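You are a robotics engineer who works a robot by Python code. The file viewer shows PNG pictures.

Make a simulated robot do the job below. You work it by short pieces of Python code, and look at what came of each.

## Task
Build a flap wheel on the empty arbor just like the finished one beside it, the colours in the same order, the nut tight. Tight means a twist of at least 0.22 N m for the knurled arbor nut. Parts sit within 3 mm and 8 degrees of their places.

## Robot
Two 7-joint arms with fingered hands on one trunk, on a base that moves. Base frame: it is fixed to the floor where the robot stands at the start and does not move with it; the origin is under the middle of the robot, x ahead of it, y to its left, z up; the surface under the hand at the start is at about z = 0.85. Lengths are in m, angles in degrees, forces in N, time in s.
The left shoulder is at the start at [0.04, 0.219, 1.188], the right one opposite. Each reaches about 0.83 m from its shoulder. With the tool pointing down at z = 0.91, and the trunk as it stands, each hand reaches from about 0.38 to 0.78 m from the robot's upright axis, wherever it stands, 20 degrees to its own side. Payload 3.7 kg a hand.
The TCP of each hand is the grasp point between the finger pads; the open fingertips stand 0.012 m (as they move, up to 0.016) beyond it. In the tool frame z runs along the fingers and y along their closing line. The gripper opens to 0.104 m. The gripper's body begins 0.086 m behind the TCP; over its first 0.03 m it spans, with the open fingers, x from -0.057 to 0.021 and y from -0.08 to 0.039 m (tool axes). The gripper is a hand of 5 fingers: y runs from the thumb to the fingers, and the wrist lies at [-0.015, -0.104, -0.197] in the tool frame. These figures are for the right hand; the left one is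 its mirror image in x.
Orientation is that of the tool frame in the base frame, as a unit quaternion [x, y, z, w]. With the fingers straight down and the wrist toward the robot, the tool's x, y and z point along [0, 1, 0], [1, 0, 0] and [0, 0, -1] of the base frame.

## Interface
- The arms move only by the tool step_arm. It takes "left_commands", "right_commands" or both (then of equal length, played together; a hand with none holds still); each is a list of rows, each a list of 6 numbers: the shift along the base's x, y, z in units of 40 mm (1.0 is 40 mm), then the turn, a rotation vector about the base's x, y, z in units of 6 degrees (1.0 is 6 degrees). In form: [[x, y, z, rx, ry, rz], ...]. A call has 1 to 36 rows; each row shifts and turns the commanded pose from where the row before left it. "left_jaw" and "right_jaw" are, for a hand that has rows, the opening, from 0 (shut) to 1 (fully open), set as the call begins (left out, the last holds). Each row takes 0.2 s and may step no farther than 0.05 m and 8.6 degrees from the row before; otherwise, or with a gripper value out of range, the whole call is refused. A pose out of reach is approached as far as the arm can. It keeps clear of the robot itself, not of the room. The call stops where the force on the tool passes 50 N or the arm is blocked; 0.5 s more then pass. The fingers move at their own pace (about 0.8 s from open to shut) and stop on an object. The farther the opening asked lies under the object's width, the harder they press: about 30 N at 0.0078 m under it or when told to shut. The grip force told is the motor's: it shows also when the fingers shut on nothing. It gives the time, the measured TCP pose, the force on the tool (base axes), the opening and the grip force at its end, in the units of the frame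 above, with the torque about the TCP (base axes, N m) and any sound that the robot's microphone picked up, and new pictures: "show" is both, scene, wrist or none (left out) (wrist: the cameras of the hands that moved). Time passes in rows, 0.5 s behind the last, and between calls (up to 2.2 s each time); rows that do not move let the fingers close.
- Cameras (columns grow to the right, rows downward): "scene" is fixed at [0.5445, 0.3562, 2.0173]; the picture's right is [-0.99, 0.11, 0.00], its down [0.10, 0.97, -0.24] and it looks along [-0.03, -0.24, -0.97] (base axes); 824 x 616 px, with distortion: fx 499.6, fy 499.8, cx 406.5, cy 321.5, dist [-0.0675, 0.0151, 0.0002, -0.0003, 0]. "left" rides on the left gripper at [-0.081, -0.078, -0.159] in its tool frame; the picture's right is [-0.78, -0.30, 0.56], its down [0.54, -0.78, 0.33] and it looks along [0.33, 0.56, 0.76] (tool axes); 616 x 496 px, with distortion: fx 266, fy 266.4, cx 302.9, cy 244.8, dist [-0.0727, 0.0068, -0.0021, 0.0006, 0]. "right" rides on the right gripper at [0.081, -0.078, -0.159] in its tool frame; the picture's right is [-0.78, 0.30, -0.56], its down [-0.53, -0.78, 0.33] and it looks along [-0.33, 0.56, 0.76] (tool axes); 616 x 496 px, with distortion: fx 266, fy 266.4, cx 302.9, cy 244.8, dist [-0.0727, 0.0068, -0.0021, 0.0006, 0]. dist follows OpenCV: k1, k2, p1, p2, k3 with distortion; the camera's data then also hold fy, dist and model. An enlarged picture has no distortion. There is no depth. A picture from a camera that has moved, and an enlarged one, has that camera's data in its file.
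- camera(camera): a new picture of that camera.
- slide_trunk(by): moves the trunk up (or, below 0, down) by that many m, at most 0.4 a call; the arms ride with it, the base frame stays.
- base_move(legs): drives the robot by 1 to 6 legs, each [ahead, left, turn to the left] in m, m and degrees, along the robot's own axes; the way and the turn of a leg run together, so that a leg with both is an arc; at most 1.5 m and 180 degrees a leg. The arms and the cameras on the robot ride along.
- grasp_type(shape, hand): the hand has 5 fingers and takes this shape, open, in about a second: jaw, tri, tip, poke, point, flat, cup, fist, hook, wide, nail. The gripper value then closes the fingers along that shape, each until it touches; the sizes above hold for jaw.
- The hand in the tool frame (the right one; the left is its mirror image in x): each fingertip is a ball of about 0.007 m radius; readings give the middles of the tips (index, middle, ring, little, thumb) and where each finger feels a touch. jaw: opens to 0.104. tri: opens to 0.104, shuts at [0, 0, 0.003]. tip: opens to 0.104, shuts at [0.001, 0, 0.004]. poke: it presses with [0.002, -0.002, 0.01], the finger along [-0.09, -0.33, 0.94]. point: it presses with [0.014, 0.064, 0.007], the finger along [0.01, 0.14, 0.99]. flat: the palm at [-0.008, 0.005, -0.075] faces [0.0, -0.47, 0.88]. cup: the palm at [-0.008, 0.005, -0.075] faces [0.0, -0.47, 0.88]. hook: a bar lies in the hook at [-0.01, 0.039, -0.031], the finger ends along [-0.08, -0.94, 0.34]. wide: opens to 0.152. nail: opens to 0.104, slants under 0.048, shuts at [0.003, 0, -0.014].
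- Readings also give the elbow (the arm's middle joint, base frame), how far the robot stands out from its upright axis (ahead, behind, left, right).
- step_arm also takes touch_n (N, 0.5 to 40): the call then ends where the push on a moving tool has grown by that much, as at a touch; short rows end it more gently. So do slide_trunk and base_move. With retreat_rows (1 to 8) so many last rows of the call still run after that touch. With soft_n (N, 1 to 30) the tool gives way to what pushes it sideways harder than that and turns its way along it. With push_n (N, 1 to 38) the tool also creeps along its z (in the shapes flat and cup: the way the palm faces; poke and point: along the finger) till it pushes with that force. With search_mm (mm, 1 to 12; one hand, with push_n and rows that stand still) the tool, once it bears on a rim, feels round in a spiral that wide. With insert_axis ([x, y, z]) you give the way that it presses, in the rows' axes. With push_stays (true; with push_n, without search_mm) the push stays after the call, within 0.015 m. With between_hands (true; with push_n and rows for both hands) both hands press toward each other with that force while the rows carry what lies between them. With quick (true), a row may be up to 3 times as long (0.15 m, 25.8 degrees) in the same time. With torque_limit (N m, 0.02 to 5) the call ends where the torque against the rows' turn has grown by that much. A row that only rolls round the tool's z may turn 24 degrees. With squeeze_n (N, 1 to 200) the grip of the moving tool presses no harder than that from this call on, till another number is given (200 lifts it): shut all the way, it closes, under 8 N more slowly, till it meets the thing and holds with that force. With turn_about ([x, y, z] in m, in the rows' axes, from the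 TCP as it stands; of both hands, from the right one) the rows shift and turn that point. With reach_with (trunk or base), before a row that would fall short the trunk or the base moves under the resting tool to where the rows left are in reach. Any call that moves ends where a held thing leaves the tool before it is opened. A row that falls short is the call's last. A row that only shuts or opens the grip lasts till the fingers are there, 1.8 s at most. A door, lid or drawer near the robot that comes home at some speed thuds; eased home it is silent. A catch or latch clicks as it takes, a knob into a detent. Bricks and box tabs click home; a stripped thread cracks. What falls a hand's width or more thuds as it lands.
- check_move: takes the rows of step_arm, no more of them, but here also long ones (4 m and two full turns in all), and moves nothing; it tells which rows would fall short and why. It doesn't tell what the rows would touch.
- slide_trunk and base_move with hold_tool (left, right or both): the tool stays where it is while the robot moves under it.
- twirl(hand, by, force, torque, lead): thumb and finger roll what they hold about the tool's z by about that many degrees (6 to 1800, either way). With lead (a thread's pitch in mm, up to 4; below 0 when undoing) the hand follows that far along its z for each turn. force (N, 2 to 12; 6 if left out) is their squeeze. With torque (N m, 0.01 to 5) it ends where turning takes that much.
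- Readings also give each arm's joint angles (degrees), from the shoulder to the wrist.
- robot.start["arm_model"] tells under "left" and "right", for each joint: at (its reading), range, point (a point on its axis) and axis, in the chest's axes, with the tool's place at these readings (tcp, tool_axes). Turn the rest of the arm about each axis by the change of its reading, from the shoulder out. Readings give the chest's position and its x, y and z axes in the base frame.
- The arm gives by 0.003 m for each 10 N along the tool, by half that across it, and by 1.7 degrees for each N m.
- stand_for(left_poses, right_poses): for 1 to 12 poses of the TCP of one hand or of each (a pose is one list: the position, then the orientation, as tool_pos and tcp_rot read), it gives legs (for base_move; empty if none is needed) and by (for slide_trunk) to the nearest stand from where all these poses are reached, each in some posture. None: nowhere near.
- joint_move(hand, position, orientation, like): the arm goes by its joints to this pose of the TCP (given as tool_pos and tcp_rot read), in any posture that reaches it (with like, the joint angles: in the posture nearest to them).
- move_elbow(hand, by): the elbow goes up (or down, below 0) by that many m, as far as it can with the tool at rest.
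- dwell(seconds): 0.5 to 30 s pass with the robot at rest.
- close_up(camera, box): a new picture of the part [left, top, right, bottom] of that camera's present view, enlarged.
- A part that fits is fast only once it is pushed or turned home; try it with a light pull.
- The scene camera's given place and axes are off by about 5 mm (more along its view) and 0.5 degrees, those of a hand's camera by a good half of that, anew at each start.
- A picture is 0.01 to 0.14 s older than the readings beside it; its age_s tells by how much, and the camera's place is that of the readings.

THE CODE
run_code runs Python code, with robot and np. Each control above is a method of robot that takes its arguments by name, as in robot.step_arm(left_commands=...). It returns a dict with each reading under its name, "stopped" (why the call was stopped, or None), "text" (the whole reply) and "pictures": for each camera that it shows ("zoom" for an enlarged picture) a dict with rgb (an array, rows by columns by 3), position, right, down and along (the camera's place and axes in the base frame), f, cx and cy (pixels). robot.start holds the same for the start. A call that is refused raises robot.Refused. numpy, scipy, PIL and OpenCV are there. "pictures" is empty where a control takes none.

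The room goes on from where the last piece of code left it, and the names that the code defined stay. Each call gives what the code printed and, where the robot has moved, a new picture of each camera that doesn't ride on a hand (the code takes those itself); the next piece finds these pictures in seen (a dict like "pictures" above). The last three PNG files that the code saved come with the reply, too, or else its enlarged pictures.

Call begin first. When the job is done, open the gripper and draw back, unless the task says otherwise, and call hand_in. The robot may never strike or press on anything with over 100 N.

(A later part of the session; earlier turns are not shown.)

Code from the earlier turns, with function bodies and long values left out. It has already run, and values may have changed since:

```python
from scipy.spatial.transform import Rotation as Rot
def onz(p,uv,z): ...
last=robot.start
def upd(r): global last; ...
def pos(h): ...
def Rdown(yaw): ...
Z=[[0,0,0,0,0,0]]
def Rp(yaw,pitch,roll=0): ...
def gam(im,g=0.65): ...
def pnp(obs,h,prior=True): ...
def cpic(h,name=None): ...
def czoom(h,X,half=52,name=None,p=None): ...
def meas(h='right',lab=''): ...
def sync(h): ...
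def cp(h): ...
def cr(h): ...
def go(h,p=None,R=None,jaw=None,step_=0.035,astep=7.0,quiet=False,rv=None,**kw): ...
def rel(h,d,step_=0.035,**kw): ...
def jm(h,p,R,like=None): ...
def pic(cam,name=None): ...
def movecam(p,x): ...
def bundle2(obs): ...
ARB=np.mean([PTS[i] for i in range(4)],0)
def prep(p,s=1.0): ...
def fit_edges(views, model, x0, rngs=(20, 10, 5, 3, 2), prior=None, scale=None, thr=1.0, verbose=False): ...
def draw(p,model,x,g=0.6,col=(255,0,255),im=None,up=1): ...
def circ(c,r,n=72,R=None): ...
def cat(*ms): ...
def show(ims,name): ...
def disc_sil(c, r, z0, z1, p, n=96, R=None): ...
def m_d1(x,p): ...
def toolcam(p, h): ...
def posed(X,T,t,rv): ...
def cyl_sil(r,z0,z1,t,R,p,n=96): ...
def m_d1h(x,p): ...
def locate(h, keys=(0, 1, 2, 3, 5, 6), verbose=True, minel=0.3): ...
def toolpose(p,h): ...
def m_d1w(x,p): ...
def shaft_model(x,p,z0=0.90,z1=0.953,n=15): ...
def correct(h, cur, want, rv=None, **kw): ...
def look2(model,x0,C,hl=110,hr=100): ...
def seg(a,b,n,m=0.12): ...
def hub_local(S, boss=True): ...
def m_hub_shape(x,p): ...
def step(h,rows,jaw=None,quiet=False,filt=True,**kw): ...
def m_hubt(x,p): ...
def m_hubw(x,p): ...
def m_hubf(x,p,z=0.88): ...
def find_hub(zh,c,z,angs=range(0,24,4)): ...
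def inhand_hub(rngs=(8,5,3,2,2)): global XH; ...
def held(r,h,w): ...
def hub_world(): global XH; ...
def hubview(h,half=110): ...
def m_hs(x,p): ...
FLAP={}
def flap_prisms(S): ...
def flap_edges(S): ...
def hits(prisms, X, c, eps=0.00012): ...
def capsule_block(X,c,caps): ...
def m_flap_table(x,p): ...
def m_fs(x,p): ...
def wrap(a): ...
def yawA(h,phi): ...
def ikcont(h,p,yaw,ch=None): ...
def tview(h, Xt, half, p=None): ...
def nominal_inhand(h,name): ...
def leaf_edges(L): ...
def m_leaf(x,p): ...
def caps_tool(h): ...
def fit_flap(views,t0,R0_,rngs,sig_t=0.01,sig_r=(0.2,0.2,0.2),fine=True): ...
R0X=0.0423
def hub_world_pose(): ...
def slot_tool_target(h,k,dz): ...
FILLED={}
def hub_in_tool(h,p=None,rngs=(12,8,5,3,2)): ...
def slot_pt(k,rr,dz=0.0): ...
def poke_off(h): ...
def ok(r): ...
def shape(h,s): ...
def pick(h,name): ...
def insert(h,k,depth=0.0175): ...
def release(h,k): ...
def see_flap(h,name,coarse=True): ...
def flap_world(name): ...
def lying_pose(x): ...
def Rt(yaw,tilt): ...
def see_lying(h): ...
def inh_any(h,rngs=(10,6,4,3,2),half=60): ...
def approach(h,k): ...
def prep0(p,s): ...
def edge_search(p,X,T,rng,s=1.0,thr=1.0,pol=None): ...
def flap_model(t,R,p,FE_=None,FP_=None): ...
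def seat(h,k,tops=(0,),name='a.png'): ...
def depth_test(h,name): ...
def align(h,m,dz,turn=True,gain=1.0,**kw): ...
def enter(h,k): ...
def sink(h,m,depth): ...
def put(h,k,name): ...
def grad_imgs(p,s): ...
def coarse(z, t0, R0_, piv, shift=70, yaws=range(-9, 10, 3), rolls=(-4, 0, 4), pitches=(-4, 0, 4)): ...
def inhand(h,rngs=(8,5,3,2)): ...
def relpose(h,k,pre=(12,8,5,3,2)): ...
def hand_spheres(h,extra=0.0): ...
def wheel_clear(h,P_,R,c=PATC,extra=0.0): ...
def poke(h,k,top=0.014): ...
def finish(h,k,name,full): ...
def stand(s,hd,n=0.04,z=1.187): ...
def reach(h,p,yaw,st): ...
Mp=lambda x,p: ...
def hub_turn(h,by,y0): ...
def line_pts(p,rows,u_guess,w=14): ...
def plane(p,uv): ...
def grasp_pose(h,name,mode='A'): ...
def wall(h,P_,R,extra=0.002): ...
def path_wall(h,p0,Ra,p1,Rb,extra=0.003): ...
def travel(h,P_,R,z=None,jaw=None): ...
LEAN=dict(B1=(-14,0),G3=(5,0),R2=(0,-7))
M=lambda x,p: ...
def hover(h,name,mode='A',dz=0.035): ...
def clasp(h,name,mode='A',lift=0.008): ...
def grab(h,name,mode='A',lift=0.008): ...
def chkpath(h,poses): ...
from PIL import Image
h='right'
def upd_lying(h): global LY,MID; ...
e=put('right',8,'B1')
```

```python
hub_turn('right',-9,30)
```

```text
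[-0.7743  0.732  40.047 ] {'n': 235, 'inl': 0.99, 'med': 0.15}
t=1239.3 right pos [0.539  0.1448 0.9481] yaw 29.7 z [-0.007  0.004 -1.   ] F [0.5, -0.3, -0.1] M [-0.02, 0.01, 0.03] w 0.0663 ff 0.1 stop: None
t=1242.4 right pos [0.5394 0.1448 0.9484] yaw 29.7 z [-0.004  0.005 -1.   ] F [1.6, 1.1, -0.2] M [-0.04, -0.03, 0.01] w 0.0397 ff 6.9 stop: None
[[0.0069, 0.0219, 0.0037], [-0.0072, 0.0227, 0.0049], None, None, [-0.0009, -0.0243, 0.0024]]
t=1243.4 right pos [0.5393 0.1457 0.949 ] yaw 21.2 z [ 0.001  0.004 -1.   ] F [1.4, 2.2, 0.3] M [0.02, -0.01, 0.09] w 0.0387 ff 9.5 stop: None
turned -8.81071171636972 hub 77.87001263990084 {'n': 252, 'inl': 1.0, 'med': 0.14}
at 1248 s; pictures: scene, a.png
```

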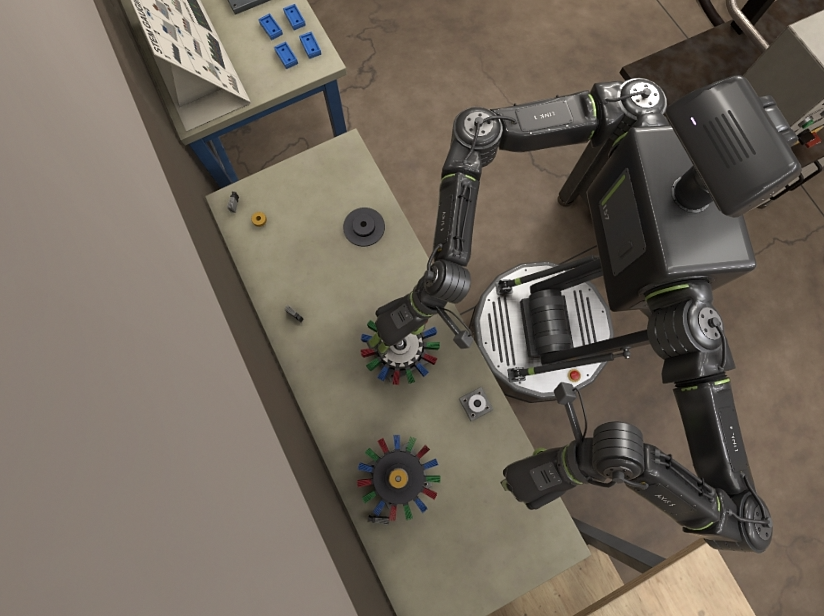

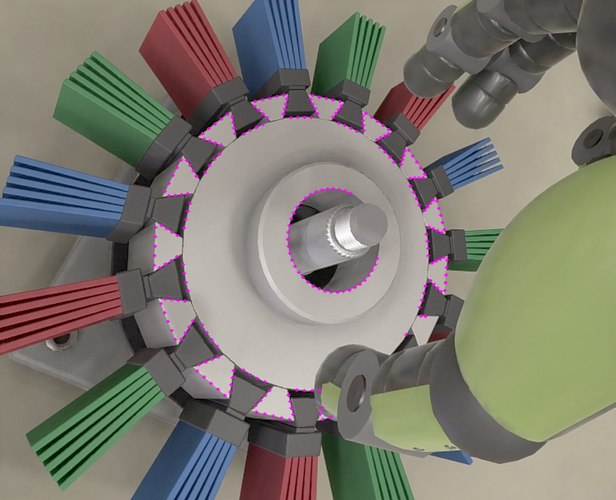

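```python
ok(go('right',[*cp('right')[:2],1.02],None,quiet=True))
ok(go('right',[0.575,0.045,1.0],Rdown(10),quiet=True))
def seat_all(h,ks):
    p=cpic(h); t,Rh,info,im=hub_in_tool(h,p,(20,12,8,5,3,2)); print(info); out={}
    for k in ks:
        Rk=Rh*Rot.from_euler('z',24*k,degrees=True)
        try: z=tview(h,t+Rk.apply([R0X+0.02,0,-0.008]),60,p)
        except Exception as ex_: print(k,'n/a'); continue
        z['hub']=(t,Rh); best=None
        for yw,pt in [(0,5),(0,1),(4,5),(-4,5)]:
            R1=Rk*Rot.from_euler('zy',[yw,pt],degrees=True); t1=t+Rk.apply([R0X+0.0053,0,0])-R1.apply([0.004,0,0.03])
            try: res=fit_flap([z],t1,R1,(9,6,4,3,2),0.001,(0.04,0.04,0.1))
            except Exception as ex_: continue
            if best is None or res[2]['inl']>best[2]['inl']: best=res
            if best[2]['inl']>0.8: break
        if best is None: print(k,'no fit'); continue
        tf,Rf,i2,ims=best; e=Rk.inv().apply(tf+Rf.apply([0.004,0,0.03])-t)-[R0X+0.004,0,0]
        print(k,FILLED[k],(e*1000).round(2),np.degrees((Rk.inv()*Rf).as_rotvec()).round(1),i2)
    return im
im=seat_all('right',range(15)); show([im],'a.png')
czoom('right',np.array([ARB[0],ARB[1],0.93]),130,'b.png');
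```

```text
{'n': 295, 'inl': 0.98, 'med': 0.12}
0 R1 [ 1.2  -0.16 -0.1 ] [0.5 5.1 0.4] {'n': 185, 'inl': 0.96, 'med': 0.21}
1 G4 [ 1.16 -0.17 -0.17] [0.3 5.1 0.5] {'n': 189, 'inl': 0.91, 'med': 0.2}
2 B2 [ 1.31 -0.01  0.35] [-0.1  6.   0.3] {'n': 193, 'inl': 0.66, 'med': 0.16}
3 R5 [ 1.33 -0.09  0.12] [0.8 6.1 0.1] {'n': 200, 'inl': 0.67, 'med': 0.12}
4 G5 [ 1.36 -0.08 -0.53] [0.6 6.2 0. ] {'n': 206, 'inl': 0.82, 'med': 0.16}
5 B3 [ 1.31  0.04 -0.29] [0.2 6.3 0.2] {'n': 213, 'inl': 0.85, 'med': 0.19}
6 R4 [ 0.9   0.14 -3.19] [-0.7  0.7  0.2] {'n': 192, 'inl': 0.82, 'med': 0.25}
7 G1 [ 1.21  0.15 -0.28] [-0.3  5.9  0.4] {'n': 209, 'inl': 0.87, 'med': 0.23}
8 B1 [ 1.21  0.09 -0.35] [1.4 5.7 0.2] {'n': 202, 'inl': 0.91, 'med': 0.19}
9 R2 [ 1.15  0.   -0.06] [1.  5.4 0.1] {'n': 195, 'inl': 0.95, 'med': 0.13}
10 G3 [ 1.04 -0.06  0.43] [0.9 5.2 0.3] {'n': 190, 'inl': 0.95, 'med': 0.16}
11 B5 [ 1.2   0.07 -0.05] [0.5 4.9 0.3] {'n': 186, 'inl': 0.96, 'med': 0.14}
12 R3 [1.24 0.02 0.01] [1.2 4.8 0.3] {'n': 182, 'inl': 0.93, 'med': 0.17}
13 G2 [ 0.64 -0.25  1.19] [1.2 5.2 0.2] {'n': 191, 'inl': 0.8, 'med': 0.31}
14 B4 [ 1.08 -0.09  0.28] [0.9 5.2 0.3] {'n': 181, 'inl': 0.93, 'med': 0.21}
at 1250 s; pictures: scene, a.png, b.png
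```

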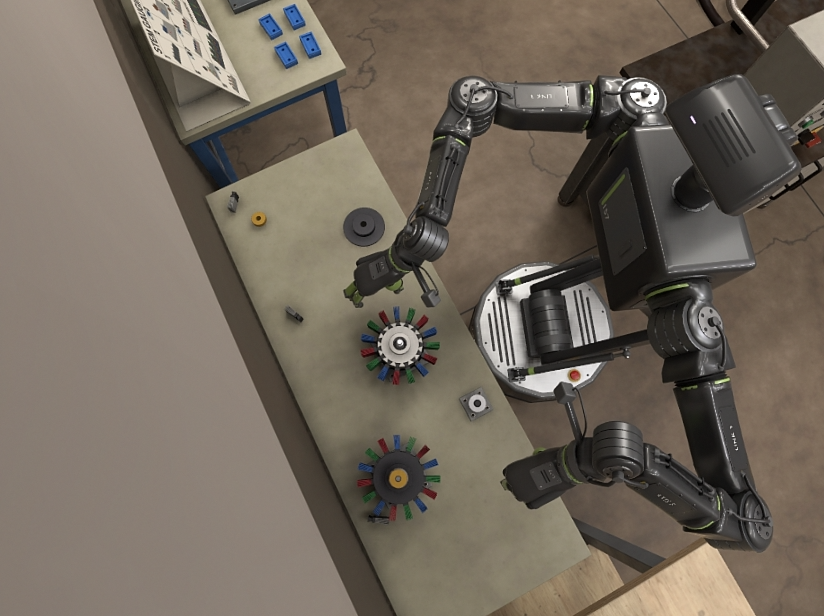

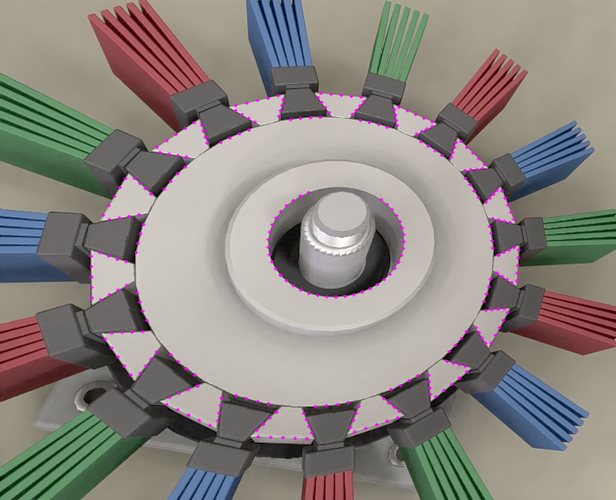

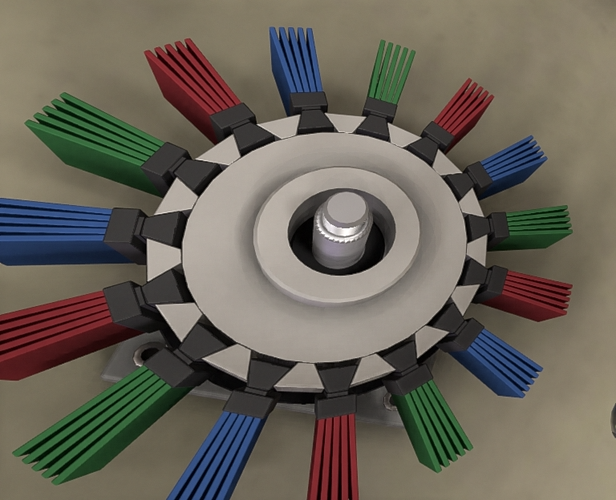

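```python
ok(go('right',[0.60,0.07,1.02],Rdown(45),quiet=True))
ok(go('right',[0.63,0.17,1.01],Rdown(90),quiet=True))
im=seat_all('right',range(15)); show([im],'a.png')
```

```text
{'n': 295, 'inl': 1.0, 'med': 0.15}
0 R1 [ 0.54 -0.1   1.55] [0.7 5.6 0.2] {'n': 183, 'inl': 0.89, 'med': 0.21}
1 G4 [ 1.02 -0.07  0.65] [0.4 5.6 0.4] {'n': 182, 'inl': 0.93, 'med': 0.18}
2 B2 [ 1.35 -0.19 -0.04] [0.1 5.6 0.4] {'n': 187, 'inl': 0.91, 'med': 0.13}
3 R5 [ 1.48 -0.36 -0.59] [0.9 5.7 0.1] {'n': 189, 'inl': 0.92, 'med': 0.16}
4 G5 [ 1.4  -0.33 -0.74] [0.6 5.8 0.2] {'n': 194, 'inl': 0.9, 'med': 0.11}
5 B3 [ 1.34 -0.2  -0.73] [0.2 6.  0.3] {'n': 202, 'inl': 0.86, 'med': 0.15}
6 R4 [ 1.33 -0.08 -0.81] [-0.3  6.1  0.2] {'n': 208, 'inl': 0.83, 'med': 0.14}
7 G1 [1.08 0.22 0.9 ] [-0.2  5.3  0.1] {'n': 216, 'inl': 0.82, 'med': 0.32}
8 B1 [ 1.28  0.08 -0.33] [1.3 5.8 0.1] {'n': 212, 'inl': 0.83, 'med': 0.16}
9 R2 [ 1.23  0.08 -0.14] [0.8 5.8 0.1] {'n': 208, 'inl': 0.87, 'med': 0.21}
10 G3 [ 1.23  0.07 -0.06] [0.8 5.4 0.4] {'n': 200, 'inl': 0.92, 'med': 0.19}
11 B5 [ 1.27  0.09 -0.09] [0.5 5.3 0.3] {'n': 194, 'inl': 0.98, 'med': 0.13}
12 R3 [ 1.41  0.18 -0.4 ] [1.2 4.9 0.3] {'n': 189, 'inl': 0.95, 'med': 0.16}
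13 G2 [ 1.36 -0.05 -0.14] [1.3 4.9 0.1] {'n': 185, 'inl': 0.91, 'med': 0.14}
14 B4 [ 1.42  0.01 -0.39] [1.  4.8 0.2] {'n': 180, 'inl': 0.91, 'med': 0.16}
at 1253 s; pictures: scene, a.png
```

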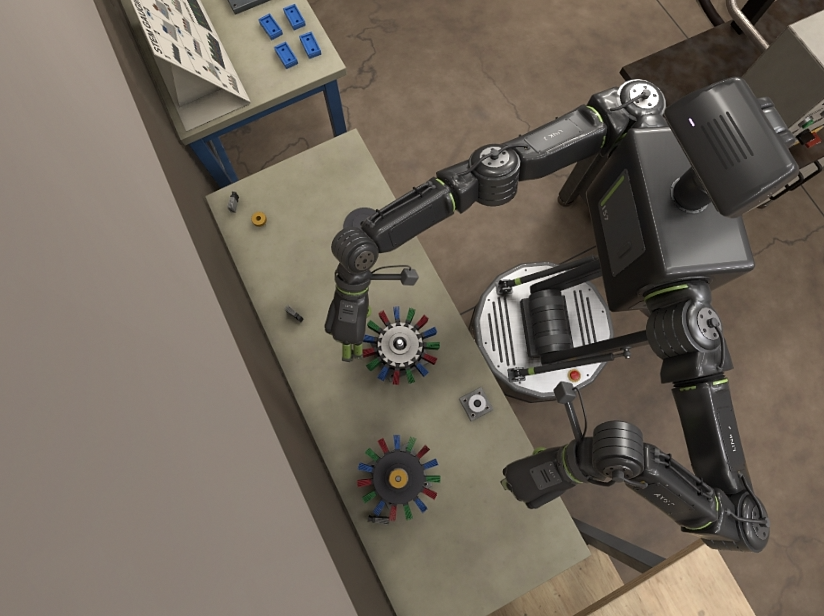

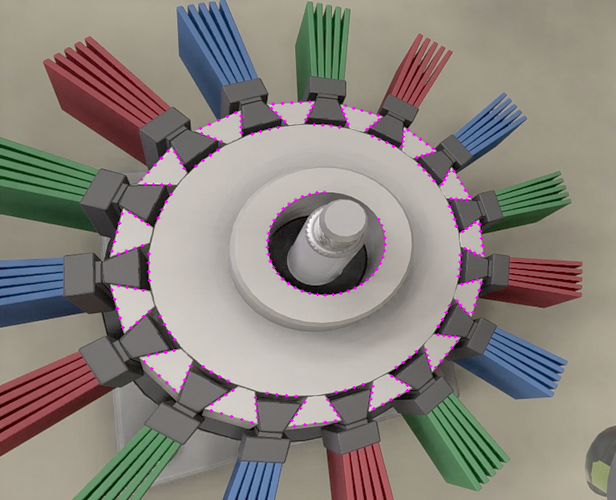

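```python
h='right'
ok(go(h,[0.62,0.05,1.02],Rdown(45),quiet=True))
ok(go(h,[0.66,-0.24,1.0],Rdown(10),quiet=True))
ok(go(h,[0.66,-0.24,0.93],Rdown(10),quiet=True))
FV=[]
z=czoom(h,np.array([0.598,-0.18,0.86]),110,'a.png'); FV.append(z)
```

```text
at 1258 s; pictures: scene, a.png
```

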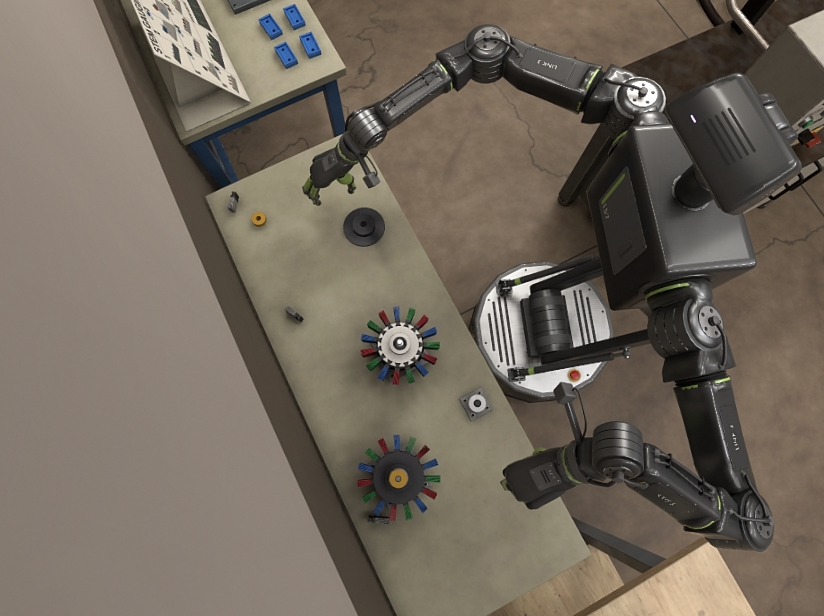

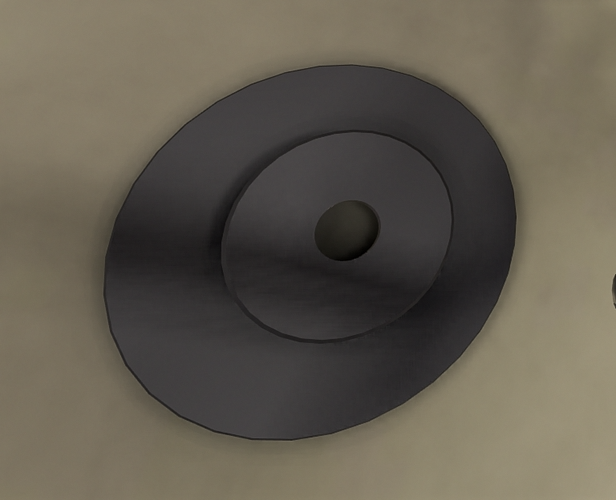

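```python
C=np.array([0.598,-0.18,0.86])
ok(go(h,[0.66,-0.24,0.96],Rdown(10),quiet=True))
ok(go(h,[0.555,-0.275,0.92],Rp(15,25,0) if False else Rdown(15),quiet=True))
z=czoom(h,C,85,'a.png'); FV.append(z)
ok(go(h,[0.52,-0.275,0.92],Rt(30,-45),quiet=True))
print(cpic(h)['position'])
z=czoom(h,C,85,'b.png'); FV.append(z)
```

```text
[ 0.3672 -0.1656  0.9741]
at 1262 s; pictures: scene, a.png, b.png
```

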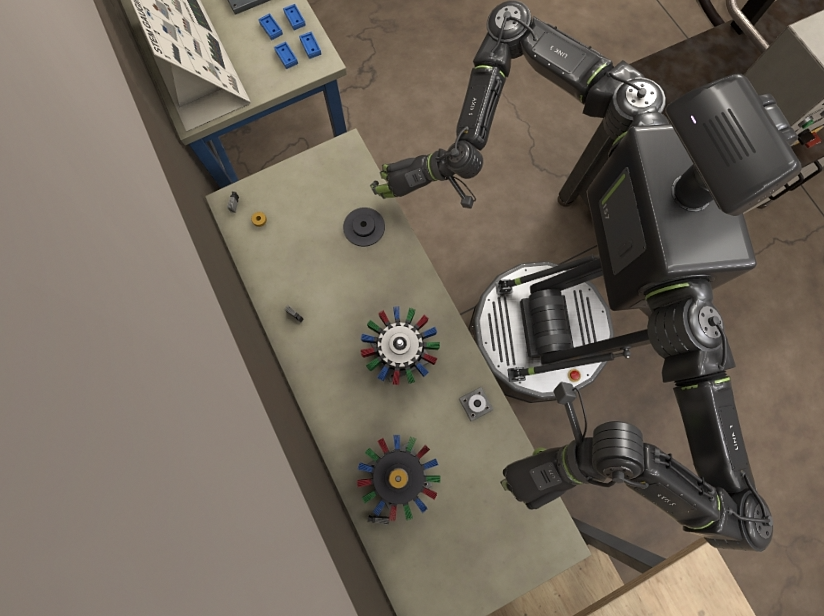

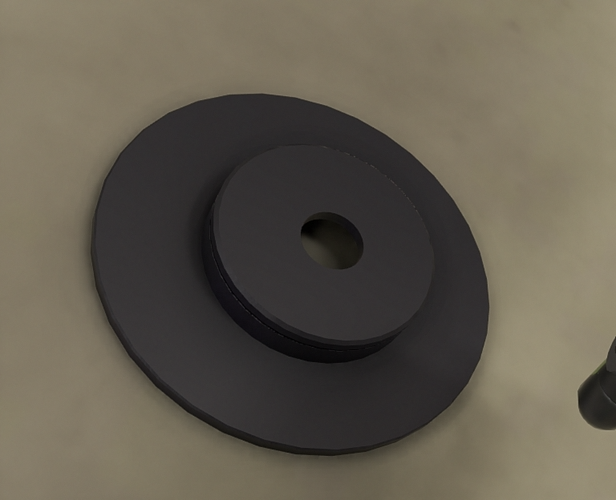

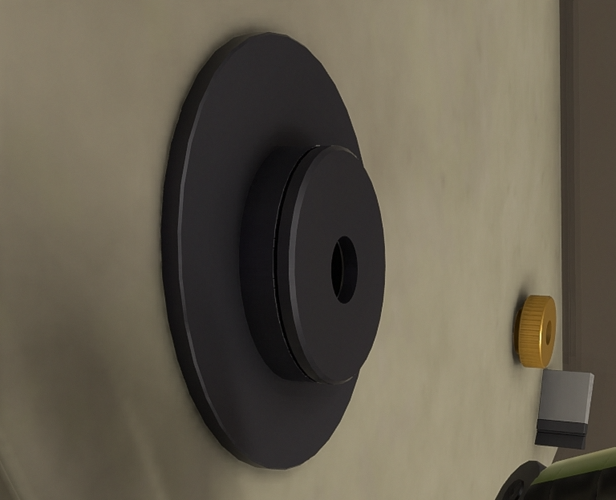

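```python
def m_u(x,p):
    # x: cx,cy,z0,Rd,td,Rb,top,Rh
    i=p['vi']; c=x[:2]+ (x[8+3*(i-1):8+3*(i-1)+2] if i>0 else 0); z0=x[2]+(x[8+3*(i-1)+2] if i>0 else 0)
    A=disc_sil(c,x[3],z0+0.0003,z0+x[4],p); B=circ([c[0],c[1],z0+x[6]],x[7],40); Cc=circ([c[0],c[1],z0+x[6]-0.0004],x[5]-0.0004,72)
    D=circ([c[0],c[1],z0+x[4]],x[5],72); nrm=(D[0]-[c[0],c[1],z0+x[4]])/x[5]
    E=circ([c[0],c[1],z0+x[4]],x[3]-0.0005,72)
    M=cat(A,B,Cc,D,E); v=np.ones(len(M[0]),bool); near=(nrm*(p['position']-D[0])).sum(1)>0.01
    v[96+40+72:96+40+144]=near; v[96+40+144:]=near&(i==2)
    return M[0],M[1],v
for i,z in enumerate(FV): z['vi']=i
c0=onz(FV[0],(348,230),0.868); print(c0, onz(FV[1],(332,240),0.868), onz(FV[2],(344,270),0.868))
x0=np.r_[c0[0],c0[1],0.849,0.054,0.005,0.029,0.019,0.0083,np.zeros(6)]
x,info=fit_edges(FV,m_u,x0,rngs=(12,8,5,3,2),prior=lambda x:np.r_[x[8:]/0.001,(x[3]-0.054)/0.001]); print(x*1000,info)
show([draw(z,m_u,x,g=0.45) for z in FV],'a.png'); UF=x
```

```text
[ 0.599  -0.1827  0.868 ] [ 0.5992 -0.1801  0.868 ] [ 0.5995 -0.1822  0.868 ]
[ 599.1405 -182.6266  848.527    52.7769    4.2778   28.2808   19.0945    8.179     0.2329    2.5444    0.3588   -0.7237    0.6052    1.2316] {'n': 718, 'inl': 0.85, 'med': 0.27}
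at 1262 s; pictures: a.png
```

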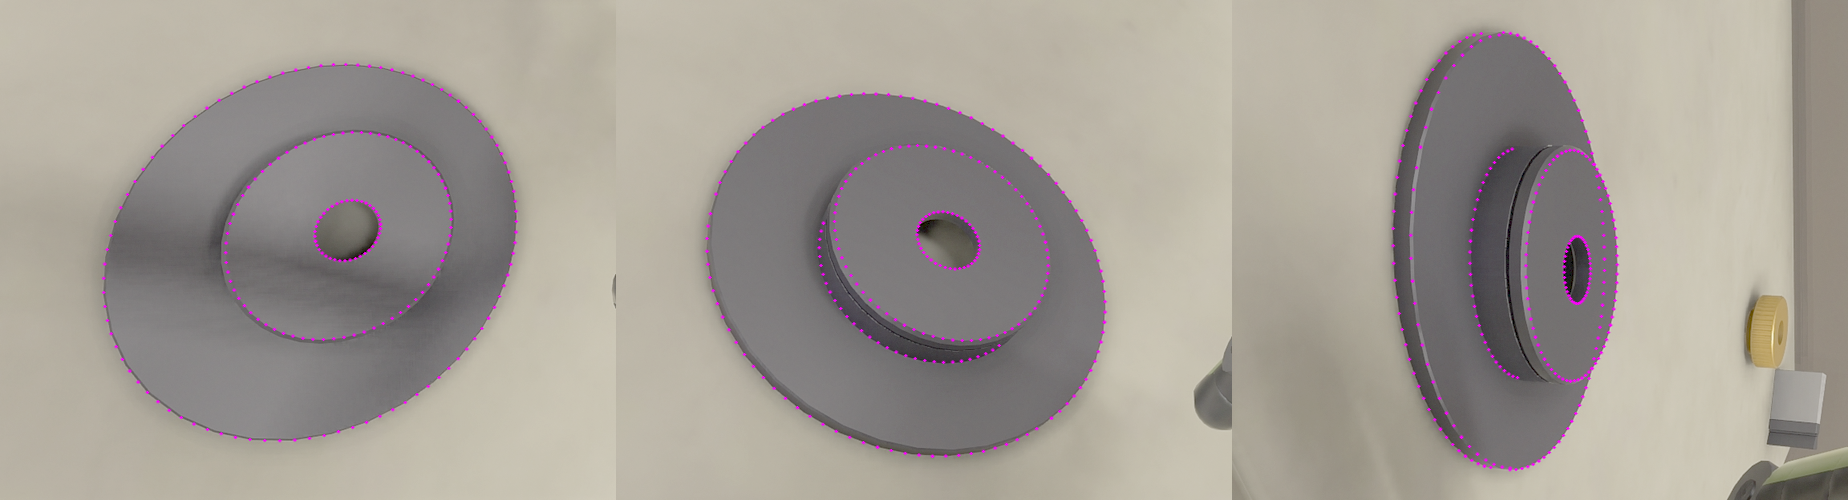

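```python
ok(go(h,[0.52,-0.275,0.95],Rdown(25),quiet=True))
ok(go(h,[0.599,-0.1815,0.95],Rdown(25),quiet=True,jaw=0.72))
ok(go(h,[0.599,-0.1815,0.895],Rdown(25),quiet=True,step_=0.01))
RD,TD,RB,TOPB,RHO=0.0532,0.0044,0.0285,0.0192,0.0083
def uf_local():
    A=circ([0,0,TOPB],RHO,40); B=circ([0,0,TOPB-0.0004],RB-0.0004,72); return A,B
def uf_model(t,R,p,caps=None):
    A=cyl_sil(RD,0.0003,TD-0.0002,t,R,p); H,B=uf_local()
    M=cat(A,(R.apply(H[0])+t,R.apply(H[1])),(R.apply(B[0])+t,R.apply(B[1])))
    vis=np.ones(len(M[0]),bool)
    if p.get('caps') is not None: vis&=~capsule_block(M[0],p['position'],p['caps'])
    return M[0],M[1],vis
def uf_in_tool(h,t0,R0_,p=None,rngs=(12,8,5,3,2),tilt=0.1,zs=0.003):
    z=tview(h,t0+R0_.apply([0,0,0.008]),105,p)
    def pose(x): return t0+x[:3],Rot.from_rotvec([x[3],x[4],0])*R0_
    vis=uf_model(t0,R0_,z)[2]
    def M(x,p): m=uf_model(*pose(x),dict(position=p['position'])); return m[0],m[1],vis
    x,info=fit_edges([z],M,np.zeros(5),rngs=rngs,prior=lambda x:np.r_[x[:2]/0.003,x[2]/zs,x[3:5]/tilt],scale=[0.001]*3+[0.02]*2)
    t,R=pose(x); print('flange in tool',(t*1000).round(2),'up',R.apply([0,0,1]).round(4),info); return t,R,info,draw(z,M,x,g=0.45)
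Ri=cr(h).inv(); t,R,info,im=uf_in_tool(h,Ri.apply(np.array([0.599,-0.1815,0.849])-cp(h)),Ri,tilt=0.004); show([im],'a.png'); print(last['right_fingertips'])
```

```text
flange in tool [-2.3   1.17 48.95] up [-0.0007 -0.002  -1.    ] {'n': 185, 'inl': 0.9, 'med': 0.23}
[[0.0092, 0.0451, 0.004], [-0.0089, 0.0453, 0.0039], [-0.0253, -0.0066, -0.0563], [-0.0358, -0.0081, -0.0626], [0.0009, -0.0452, 0.0036]]
at 1268 s; pictures: scene, a.png
```

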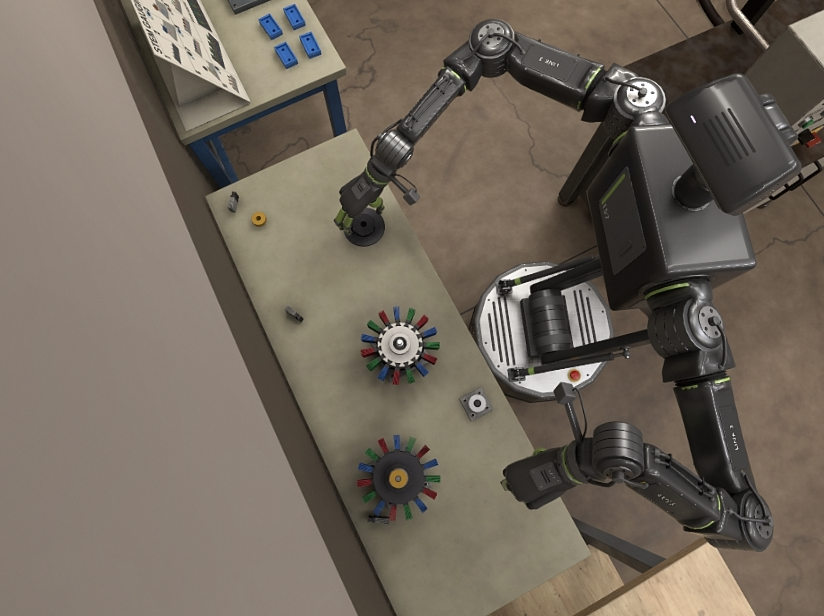

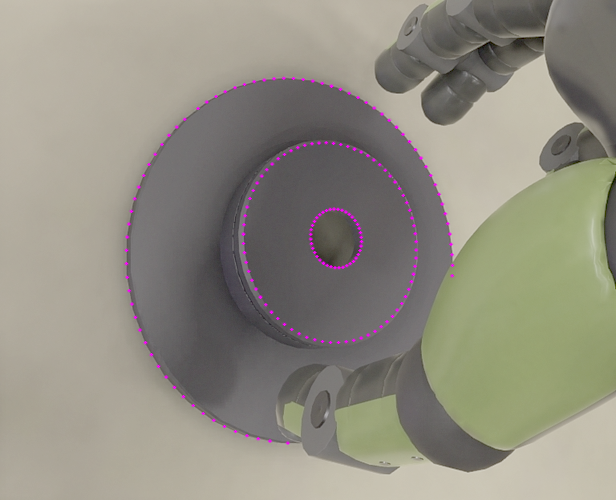

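```python
ok(rel(h,cr(h).apply([-0.001,0.0,0.015]),quiet=True,filt=False,jaw=0.66))
r=go(h,[*cp(h)[:2],0.860],None,step_=0.002,touch_n=2.5,filt=False); print(r['right_fingertips'],r.get('right_touch'))
Ri=cr(h).inv(); t,R,info,im=uf_in_tool(h,np.array([0,0,pos(h)[2]-0.849]),Ri,tilt=0.004); show([im],'a.png')
```

```text
t=1271.0 right pos [ 0.5987 -0.181   0.8674] yaw 25.3 z [ 0.  0. -1.] F [0.4, -0.4, 0.2] M [-0.01, -0.02, 0.03] w 0.0672 ff 0.0 stop: stopped in row 10 (right hand): the force on the tool changed by as much as was asked; the commanded pose now lies on the row's line, as far along as the tool got
[[0.0092, 0.0417, 0.0036], [-0.0094, 0.0407, 0.0043], [-0.0253, -0.0066, -0.0563], [-0.0358, -0.0081, -0.0626], [0.0008, -0.0416, 0.0027]] [None, [-0.0126, 0.0405, 0.0125], None, None, None]
flange in tool [-1.37  0.28 19.33] up [-0.0019 -0.0008 -1.    ] {'n': 160, 'inl': 0.88, 'med': 0.3}
at 1271 s; pictures: scene, a.png
```

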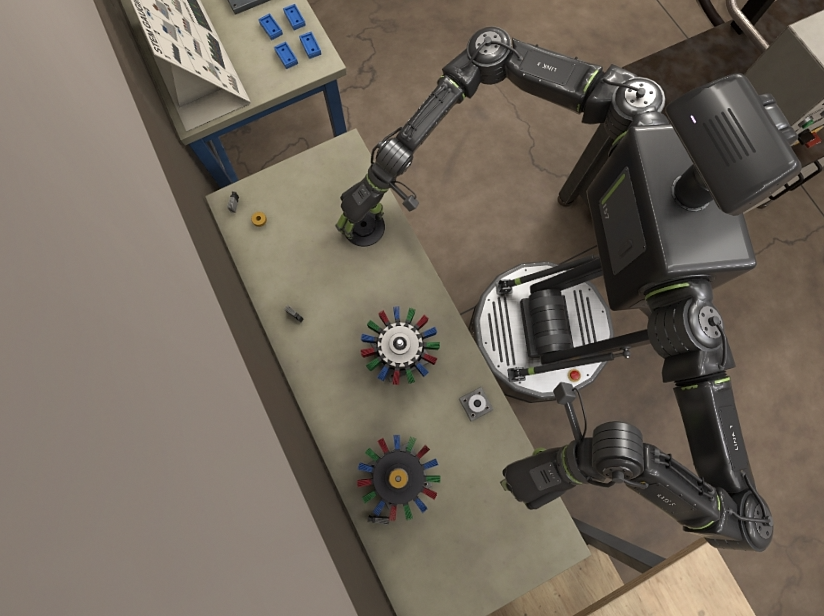

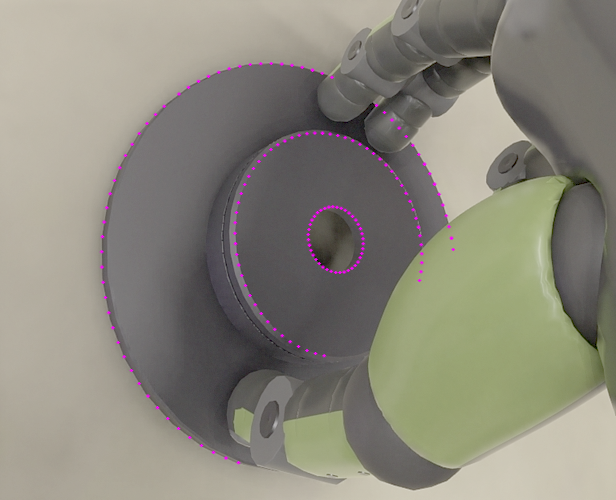

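```python
sc=0.987; RD,TD,RB,TOPB,RHO=[v*sc for v in (0.0532,0.0044,0.0285,0.0192,0.0083)]
r=step(h,Z*4,push_n=3)
r=step(h,Z*10,jaw=0.0,squeeze_n=20,push_n=3); print(r['right_fingertips'],r.get('right_touch'))
t,R,info,im0=uf_in_tool(h,np.array([0,0,0.016]),Ri)
r=rel(h,[0,0,0.007],step_=0.002,filt=False); print(r.get('right_touch'))
t,R,info,im=uf_in_tool(h,t,R)
for i in range(3):
    r=upd(robot.dwell(seconds=4)); print(r['right_force'],r['right_finger_force'],r.get('right_touch'))
    t,R,info,im=uf_in_tool(h,t,R)
show([im0,im],'a.png')
```

```text
t=1272.0 right pos [ 0.5983 -0.181   0.8669] yaw 25.3 z [ 0.004  0.002 -1.   ] F [-0.6, -0.4, 3.1] M [-0.01, -0.11, -0.02] w 0.0673 ff 0.1 stop: None
t=1274.5 right pos [ 0.5985 -0.1802  0.8672] yaw 25.4 z [ 0.002  0.003 -1.   ] F [0.6, 1.7, 3.7] M [0.06, -0.04, 0.01] w 0.0464 ff 19.8 stop: None
[[0.0092, 0.031, 0.0045], [-0.01, 0.0327, 0.0042], [-0.0247, -0.0043, -0.0653], [-0.0359, -0.0066, -0.0698], [-0.0001, -0.032, 0.0026]] [[0.0084, 0.0281, 0.0047], [-0.0086, 0.0283, 0.0039], None, None, [-0.0003, -0.0279, 0.0033]]
flange in tool [-1.66 -0.2  16.79] up [-0.0005  0.0012 -1.    ] {'n': 155, 'inl': 0.92, 'med': 0.27}
t=1275.7 right pos [ 0.5987 -0.1833  0.8707] yaw 25.3 z [-0.003 -0.001 -1.   ] F [0.9, 0.1, -3.7] M [0.05, 0.01, 0.0] w 0.0458 ff 20.1 stop: None
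[[0.0074, 0.026, 0.0038], [-0.0079, 0.0272, 0.0043], None, None, [0.0003, -0.0275, 0.0033]]
flange in tool [-1.37 -0.54 17.26] up [-0.0278  0.0053 -0.9996] {'n': 156, 'inl': 0.84, 'med': 0.3}
[-0.3, 0.2, -4.9] 20.3 [[0.0064, 0.0279, 0.0041], [-0.008, 0.0278, 0.0045], None, None, [-0.0007, -0.0282, 0.0027]]
flange in tool [-1.43 -0.55 17.31] up [-0.027   0.0055 -0.9996] {'n': 156, 'inl': 0.87, 'med': 0.29}
[-0.6, -0.9, -4.0] 20.0 [[0.0073, 0.0271, 0.0045], [-0.0074, 0.028, 0.0028], None, None, [-0.0014, -0.0281, 0.0022]]
flange in tool [-2.03 -0.7  17.11] up [-0.0095  0.0017 -1.    ] {'n': 155, 'inl': 0.85, 'med': 0.27}
[0.5, -0.4, -3.8] 20.4 [[0.0065, 0.0256, 0.0034], [-0.0081, 0.0283, 0.0028], None, None, [0.0, -0.0282, 0.0026]]
flange in tool [-1.85 -0.83 17.11] up [-0.0121  0.0007 -0.9999] {'n': 153, 'inl': 0.88, 'med': 0.25}
at 1288 s; pictures: scene, a.png
```

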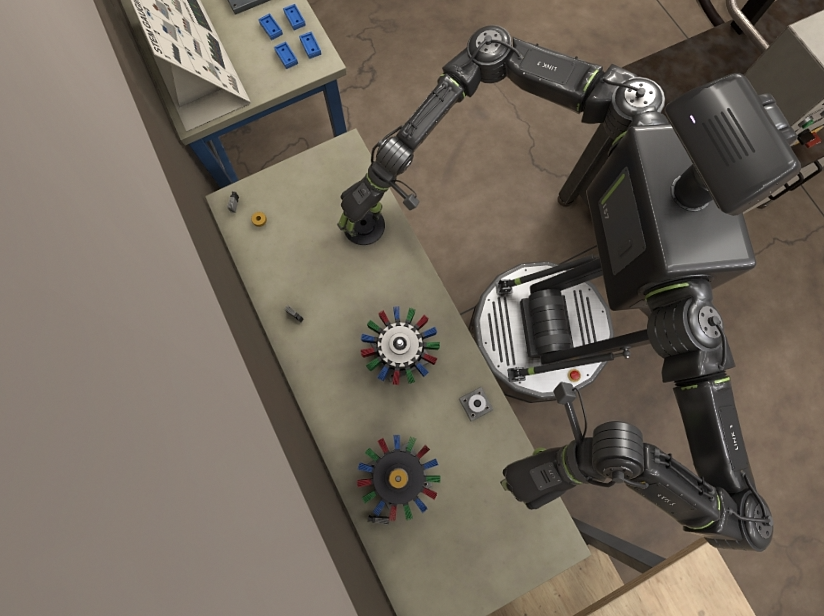

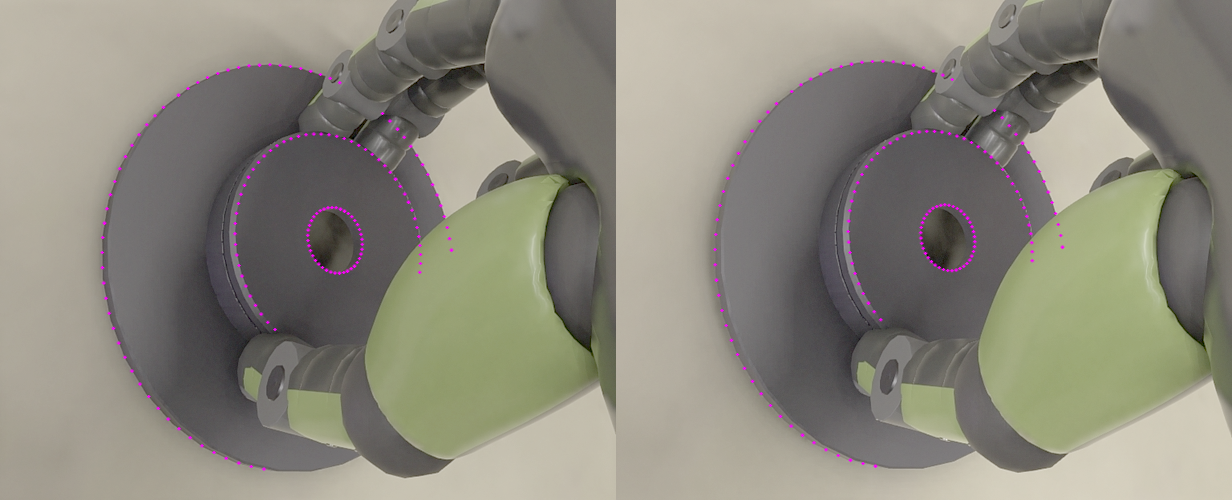

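```python
UFH=(t,R)
print(chkpath('left',[([0.55,0.33,1.10],Rdown(-50)),([0.60,0.29,1.08],Rt(-100,20)),([0.617,0.28,1.05],Rt(-100,60)),([0.617,0.28,1.0],Rt(-100,60))]))
print(chkpath('left',[([0.55,0.33,1.10],Rdown(-50)),([0.58,0.29,1.08],Rt(-80,20)),([0.59,0.29,1.05],Rt(-80,60)),([0.59,0.29,1.0],Rt(-80,60))]))
```

```text
every row is in reach
left fingertips at the last pose, as now bent (base frame): [[0.618, 0.279, 0.996], [0.581, 0.289, 1.031], [0.583, 0.292, 1.049], [0.583, 0.293, 1.063], [0.579, 0.289, 1.015]]
every row is in reach
left fingertips at the last pose, as now bent (base frame): [[0.591, 0.29, 0.996], [0.553, 0.286, 1.031], [0.554, 0.29, 1.049], [0.553, 0.291, 1.063], [0.551, 0.286, 1.015]]
at 1288 s; pictures: scene
```

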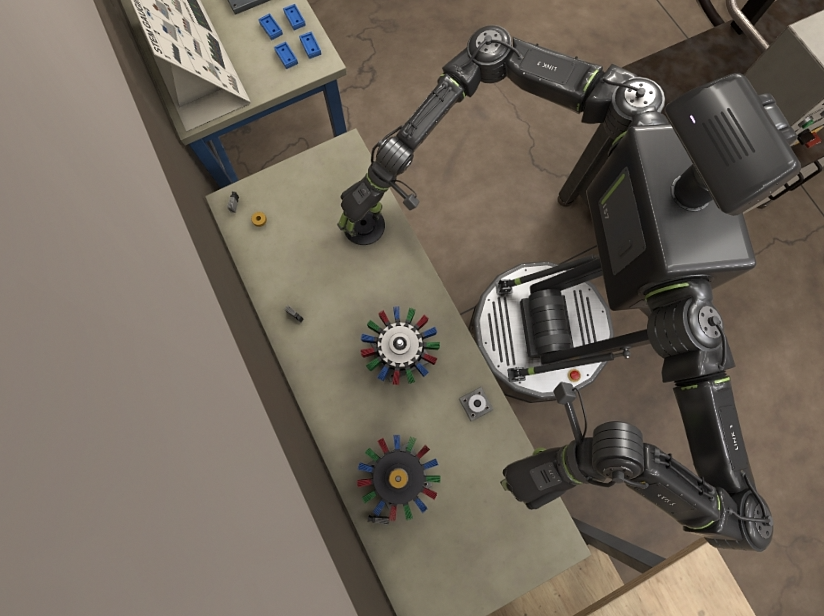

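```python
for P_,R_ in [([0.55,0.33,1.10],Rdown(-50)),([0.60,0.29,1.08],Rt(-100,20)),([0.617,0.28,1.05],Rt(-100,60))]:
    ok(go('left',P_,R_,quiet=True))
ok(go('left',[0.617,0.28,1.015],Rt(-100,60),step_=0.01,touch_n=5))
p=cpic('left'); print(p['position']); Image.fromarray(p['rgb']).save('b.png')
zl=czoom('left',np.array([ARB[0],ARB[1],0.955]),75,'a.png',p)
t,R,info,im=uf_in_tool('right',*UFH)
```

```text
t=1296.0 left pos [0.617  0.2796 1.0137] yaw -100.0 z [ 0.854 -0.148 -0.499] F [-0.4, 0.5, -0.9] M [0.0, 0.03, 0.0] w 0.0 ff 0.2 stop: None
[0.4569 0.3828 1.0227]
flange in tool [-1.89 -0.92 17.13] up [-0.016   0.0042 -0.9999] {'n': 153, 'inl': 0.84, 'med': 0.28}
at 1296 s; pictures: scene, b.png, a.png
```

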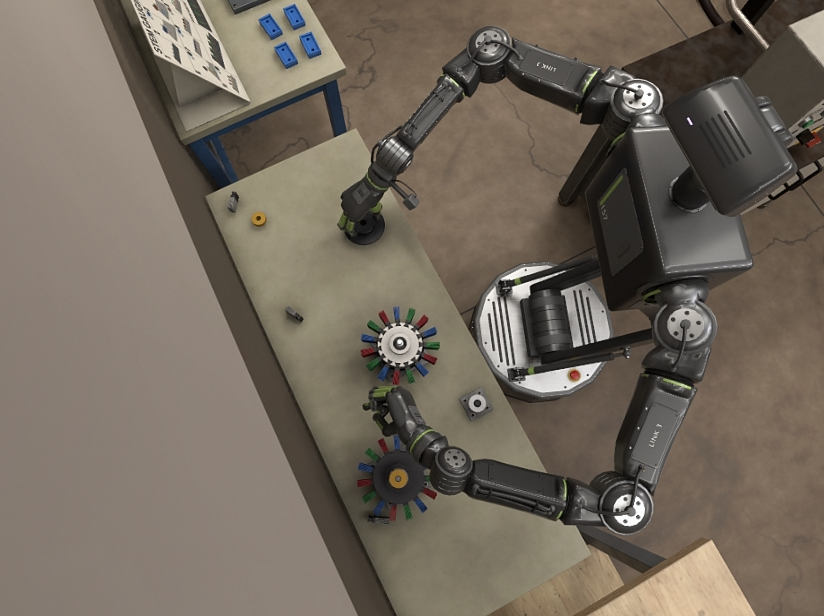

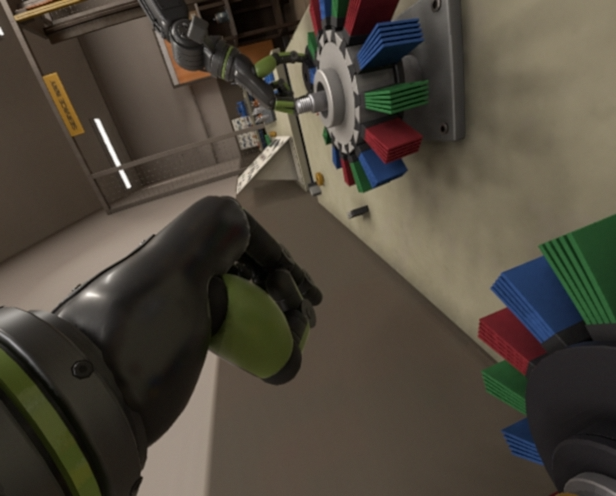

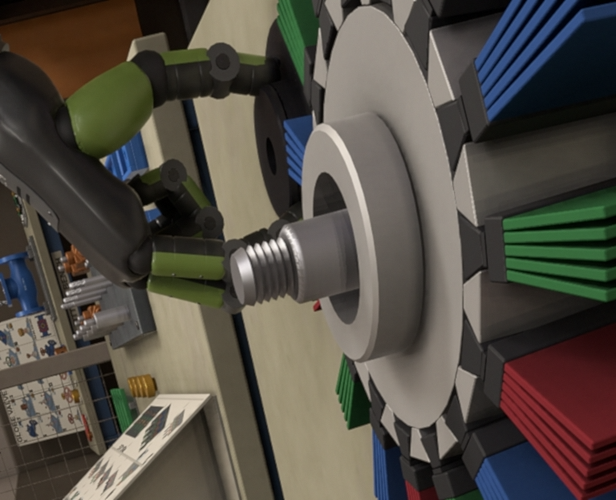

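```python
h='right'
ok(go(h,[0.60,-0.10,0.885],None,step_=0.012,quiet=True))
t,R,info,im=uf_in_tool('right',*UFH); assert t[2]<0.018
ok(go(h,[0.59,-0.04,1.003],None,step_=0.012,quiet=True))
r=go(h,[0.565,0.065,1.003],None,step_=0.012); ok(r)
t,R,info,im=uf_in_tool('right',*UFH); UFH=(t,R)
zl=czoom('left',np.array([ARB[0],ARB[1],0.955]),85); zr=czoom('right',np.array([ARB[0],ARB[1],0.945]),100)
show([gam(zl['rgb'],0.6),gam(zr['rgb'],0.6)],'a.png')
```

```text
flange in tool [-1.73 -0.89 17.24] up [-0.0215  0.0047 -0.9998] {'n': 153, 'inl': 0.86, 'med': 0.26}
t=1303.7 right pos [0.5652 0.0642 1.0019] yaw 25.3 z [-0.003 -0.001 -1.   ] F [0.4, -0.1, -3.6] M [0.01, -0.03, -0.01] w 0.0455 ff 20.2 stop: None
flange in tool [-2.48 -0.64 17.4 ] up [-0.0315  0.0058 -0.9995] {'n': 153, 'inl': 0.82, 'med': 0.4}
at 1304 s; pictures: scene, a.png
```

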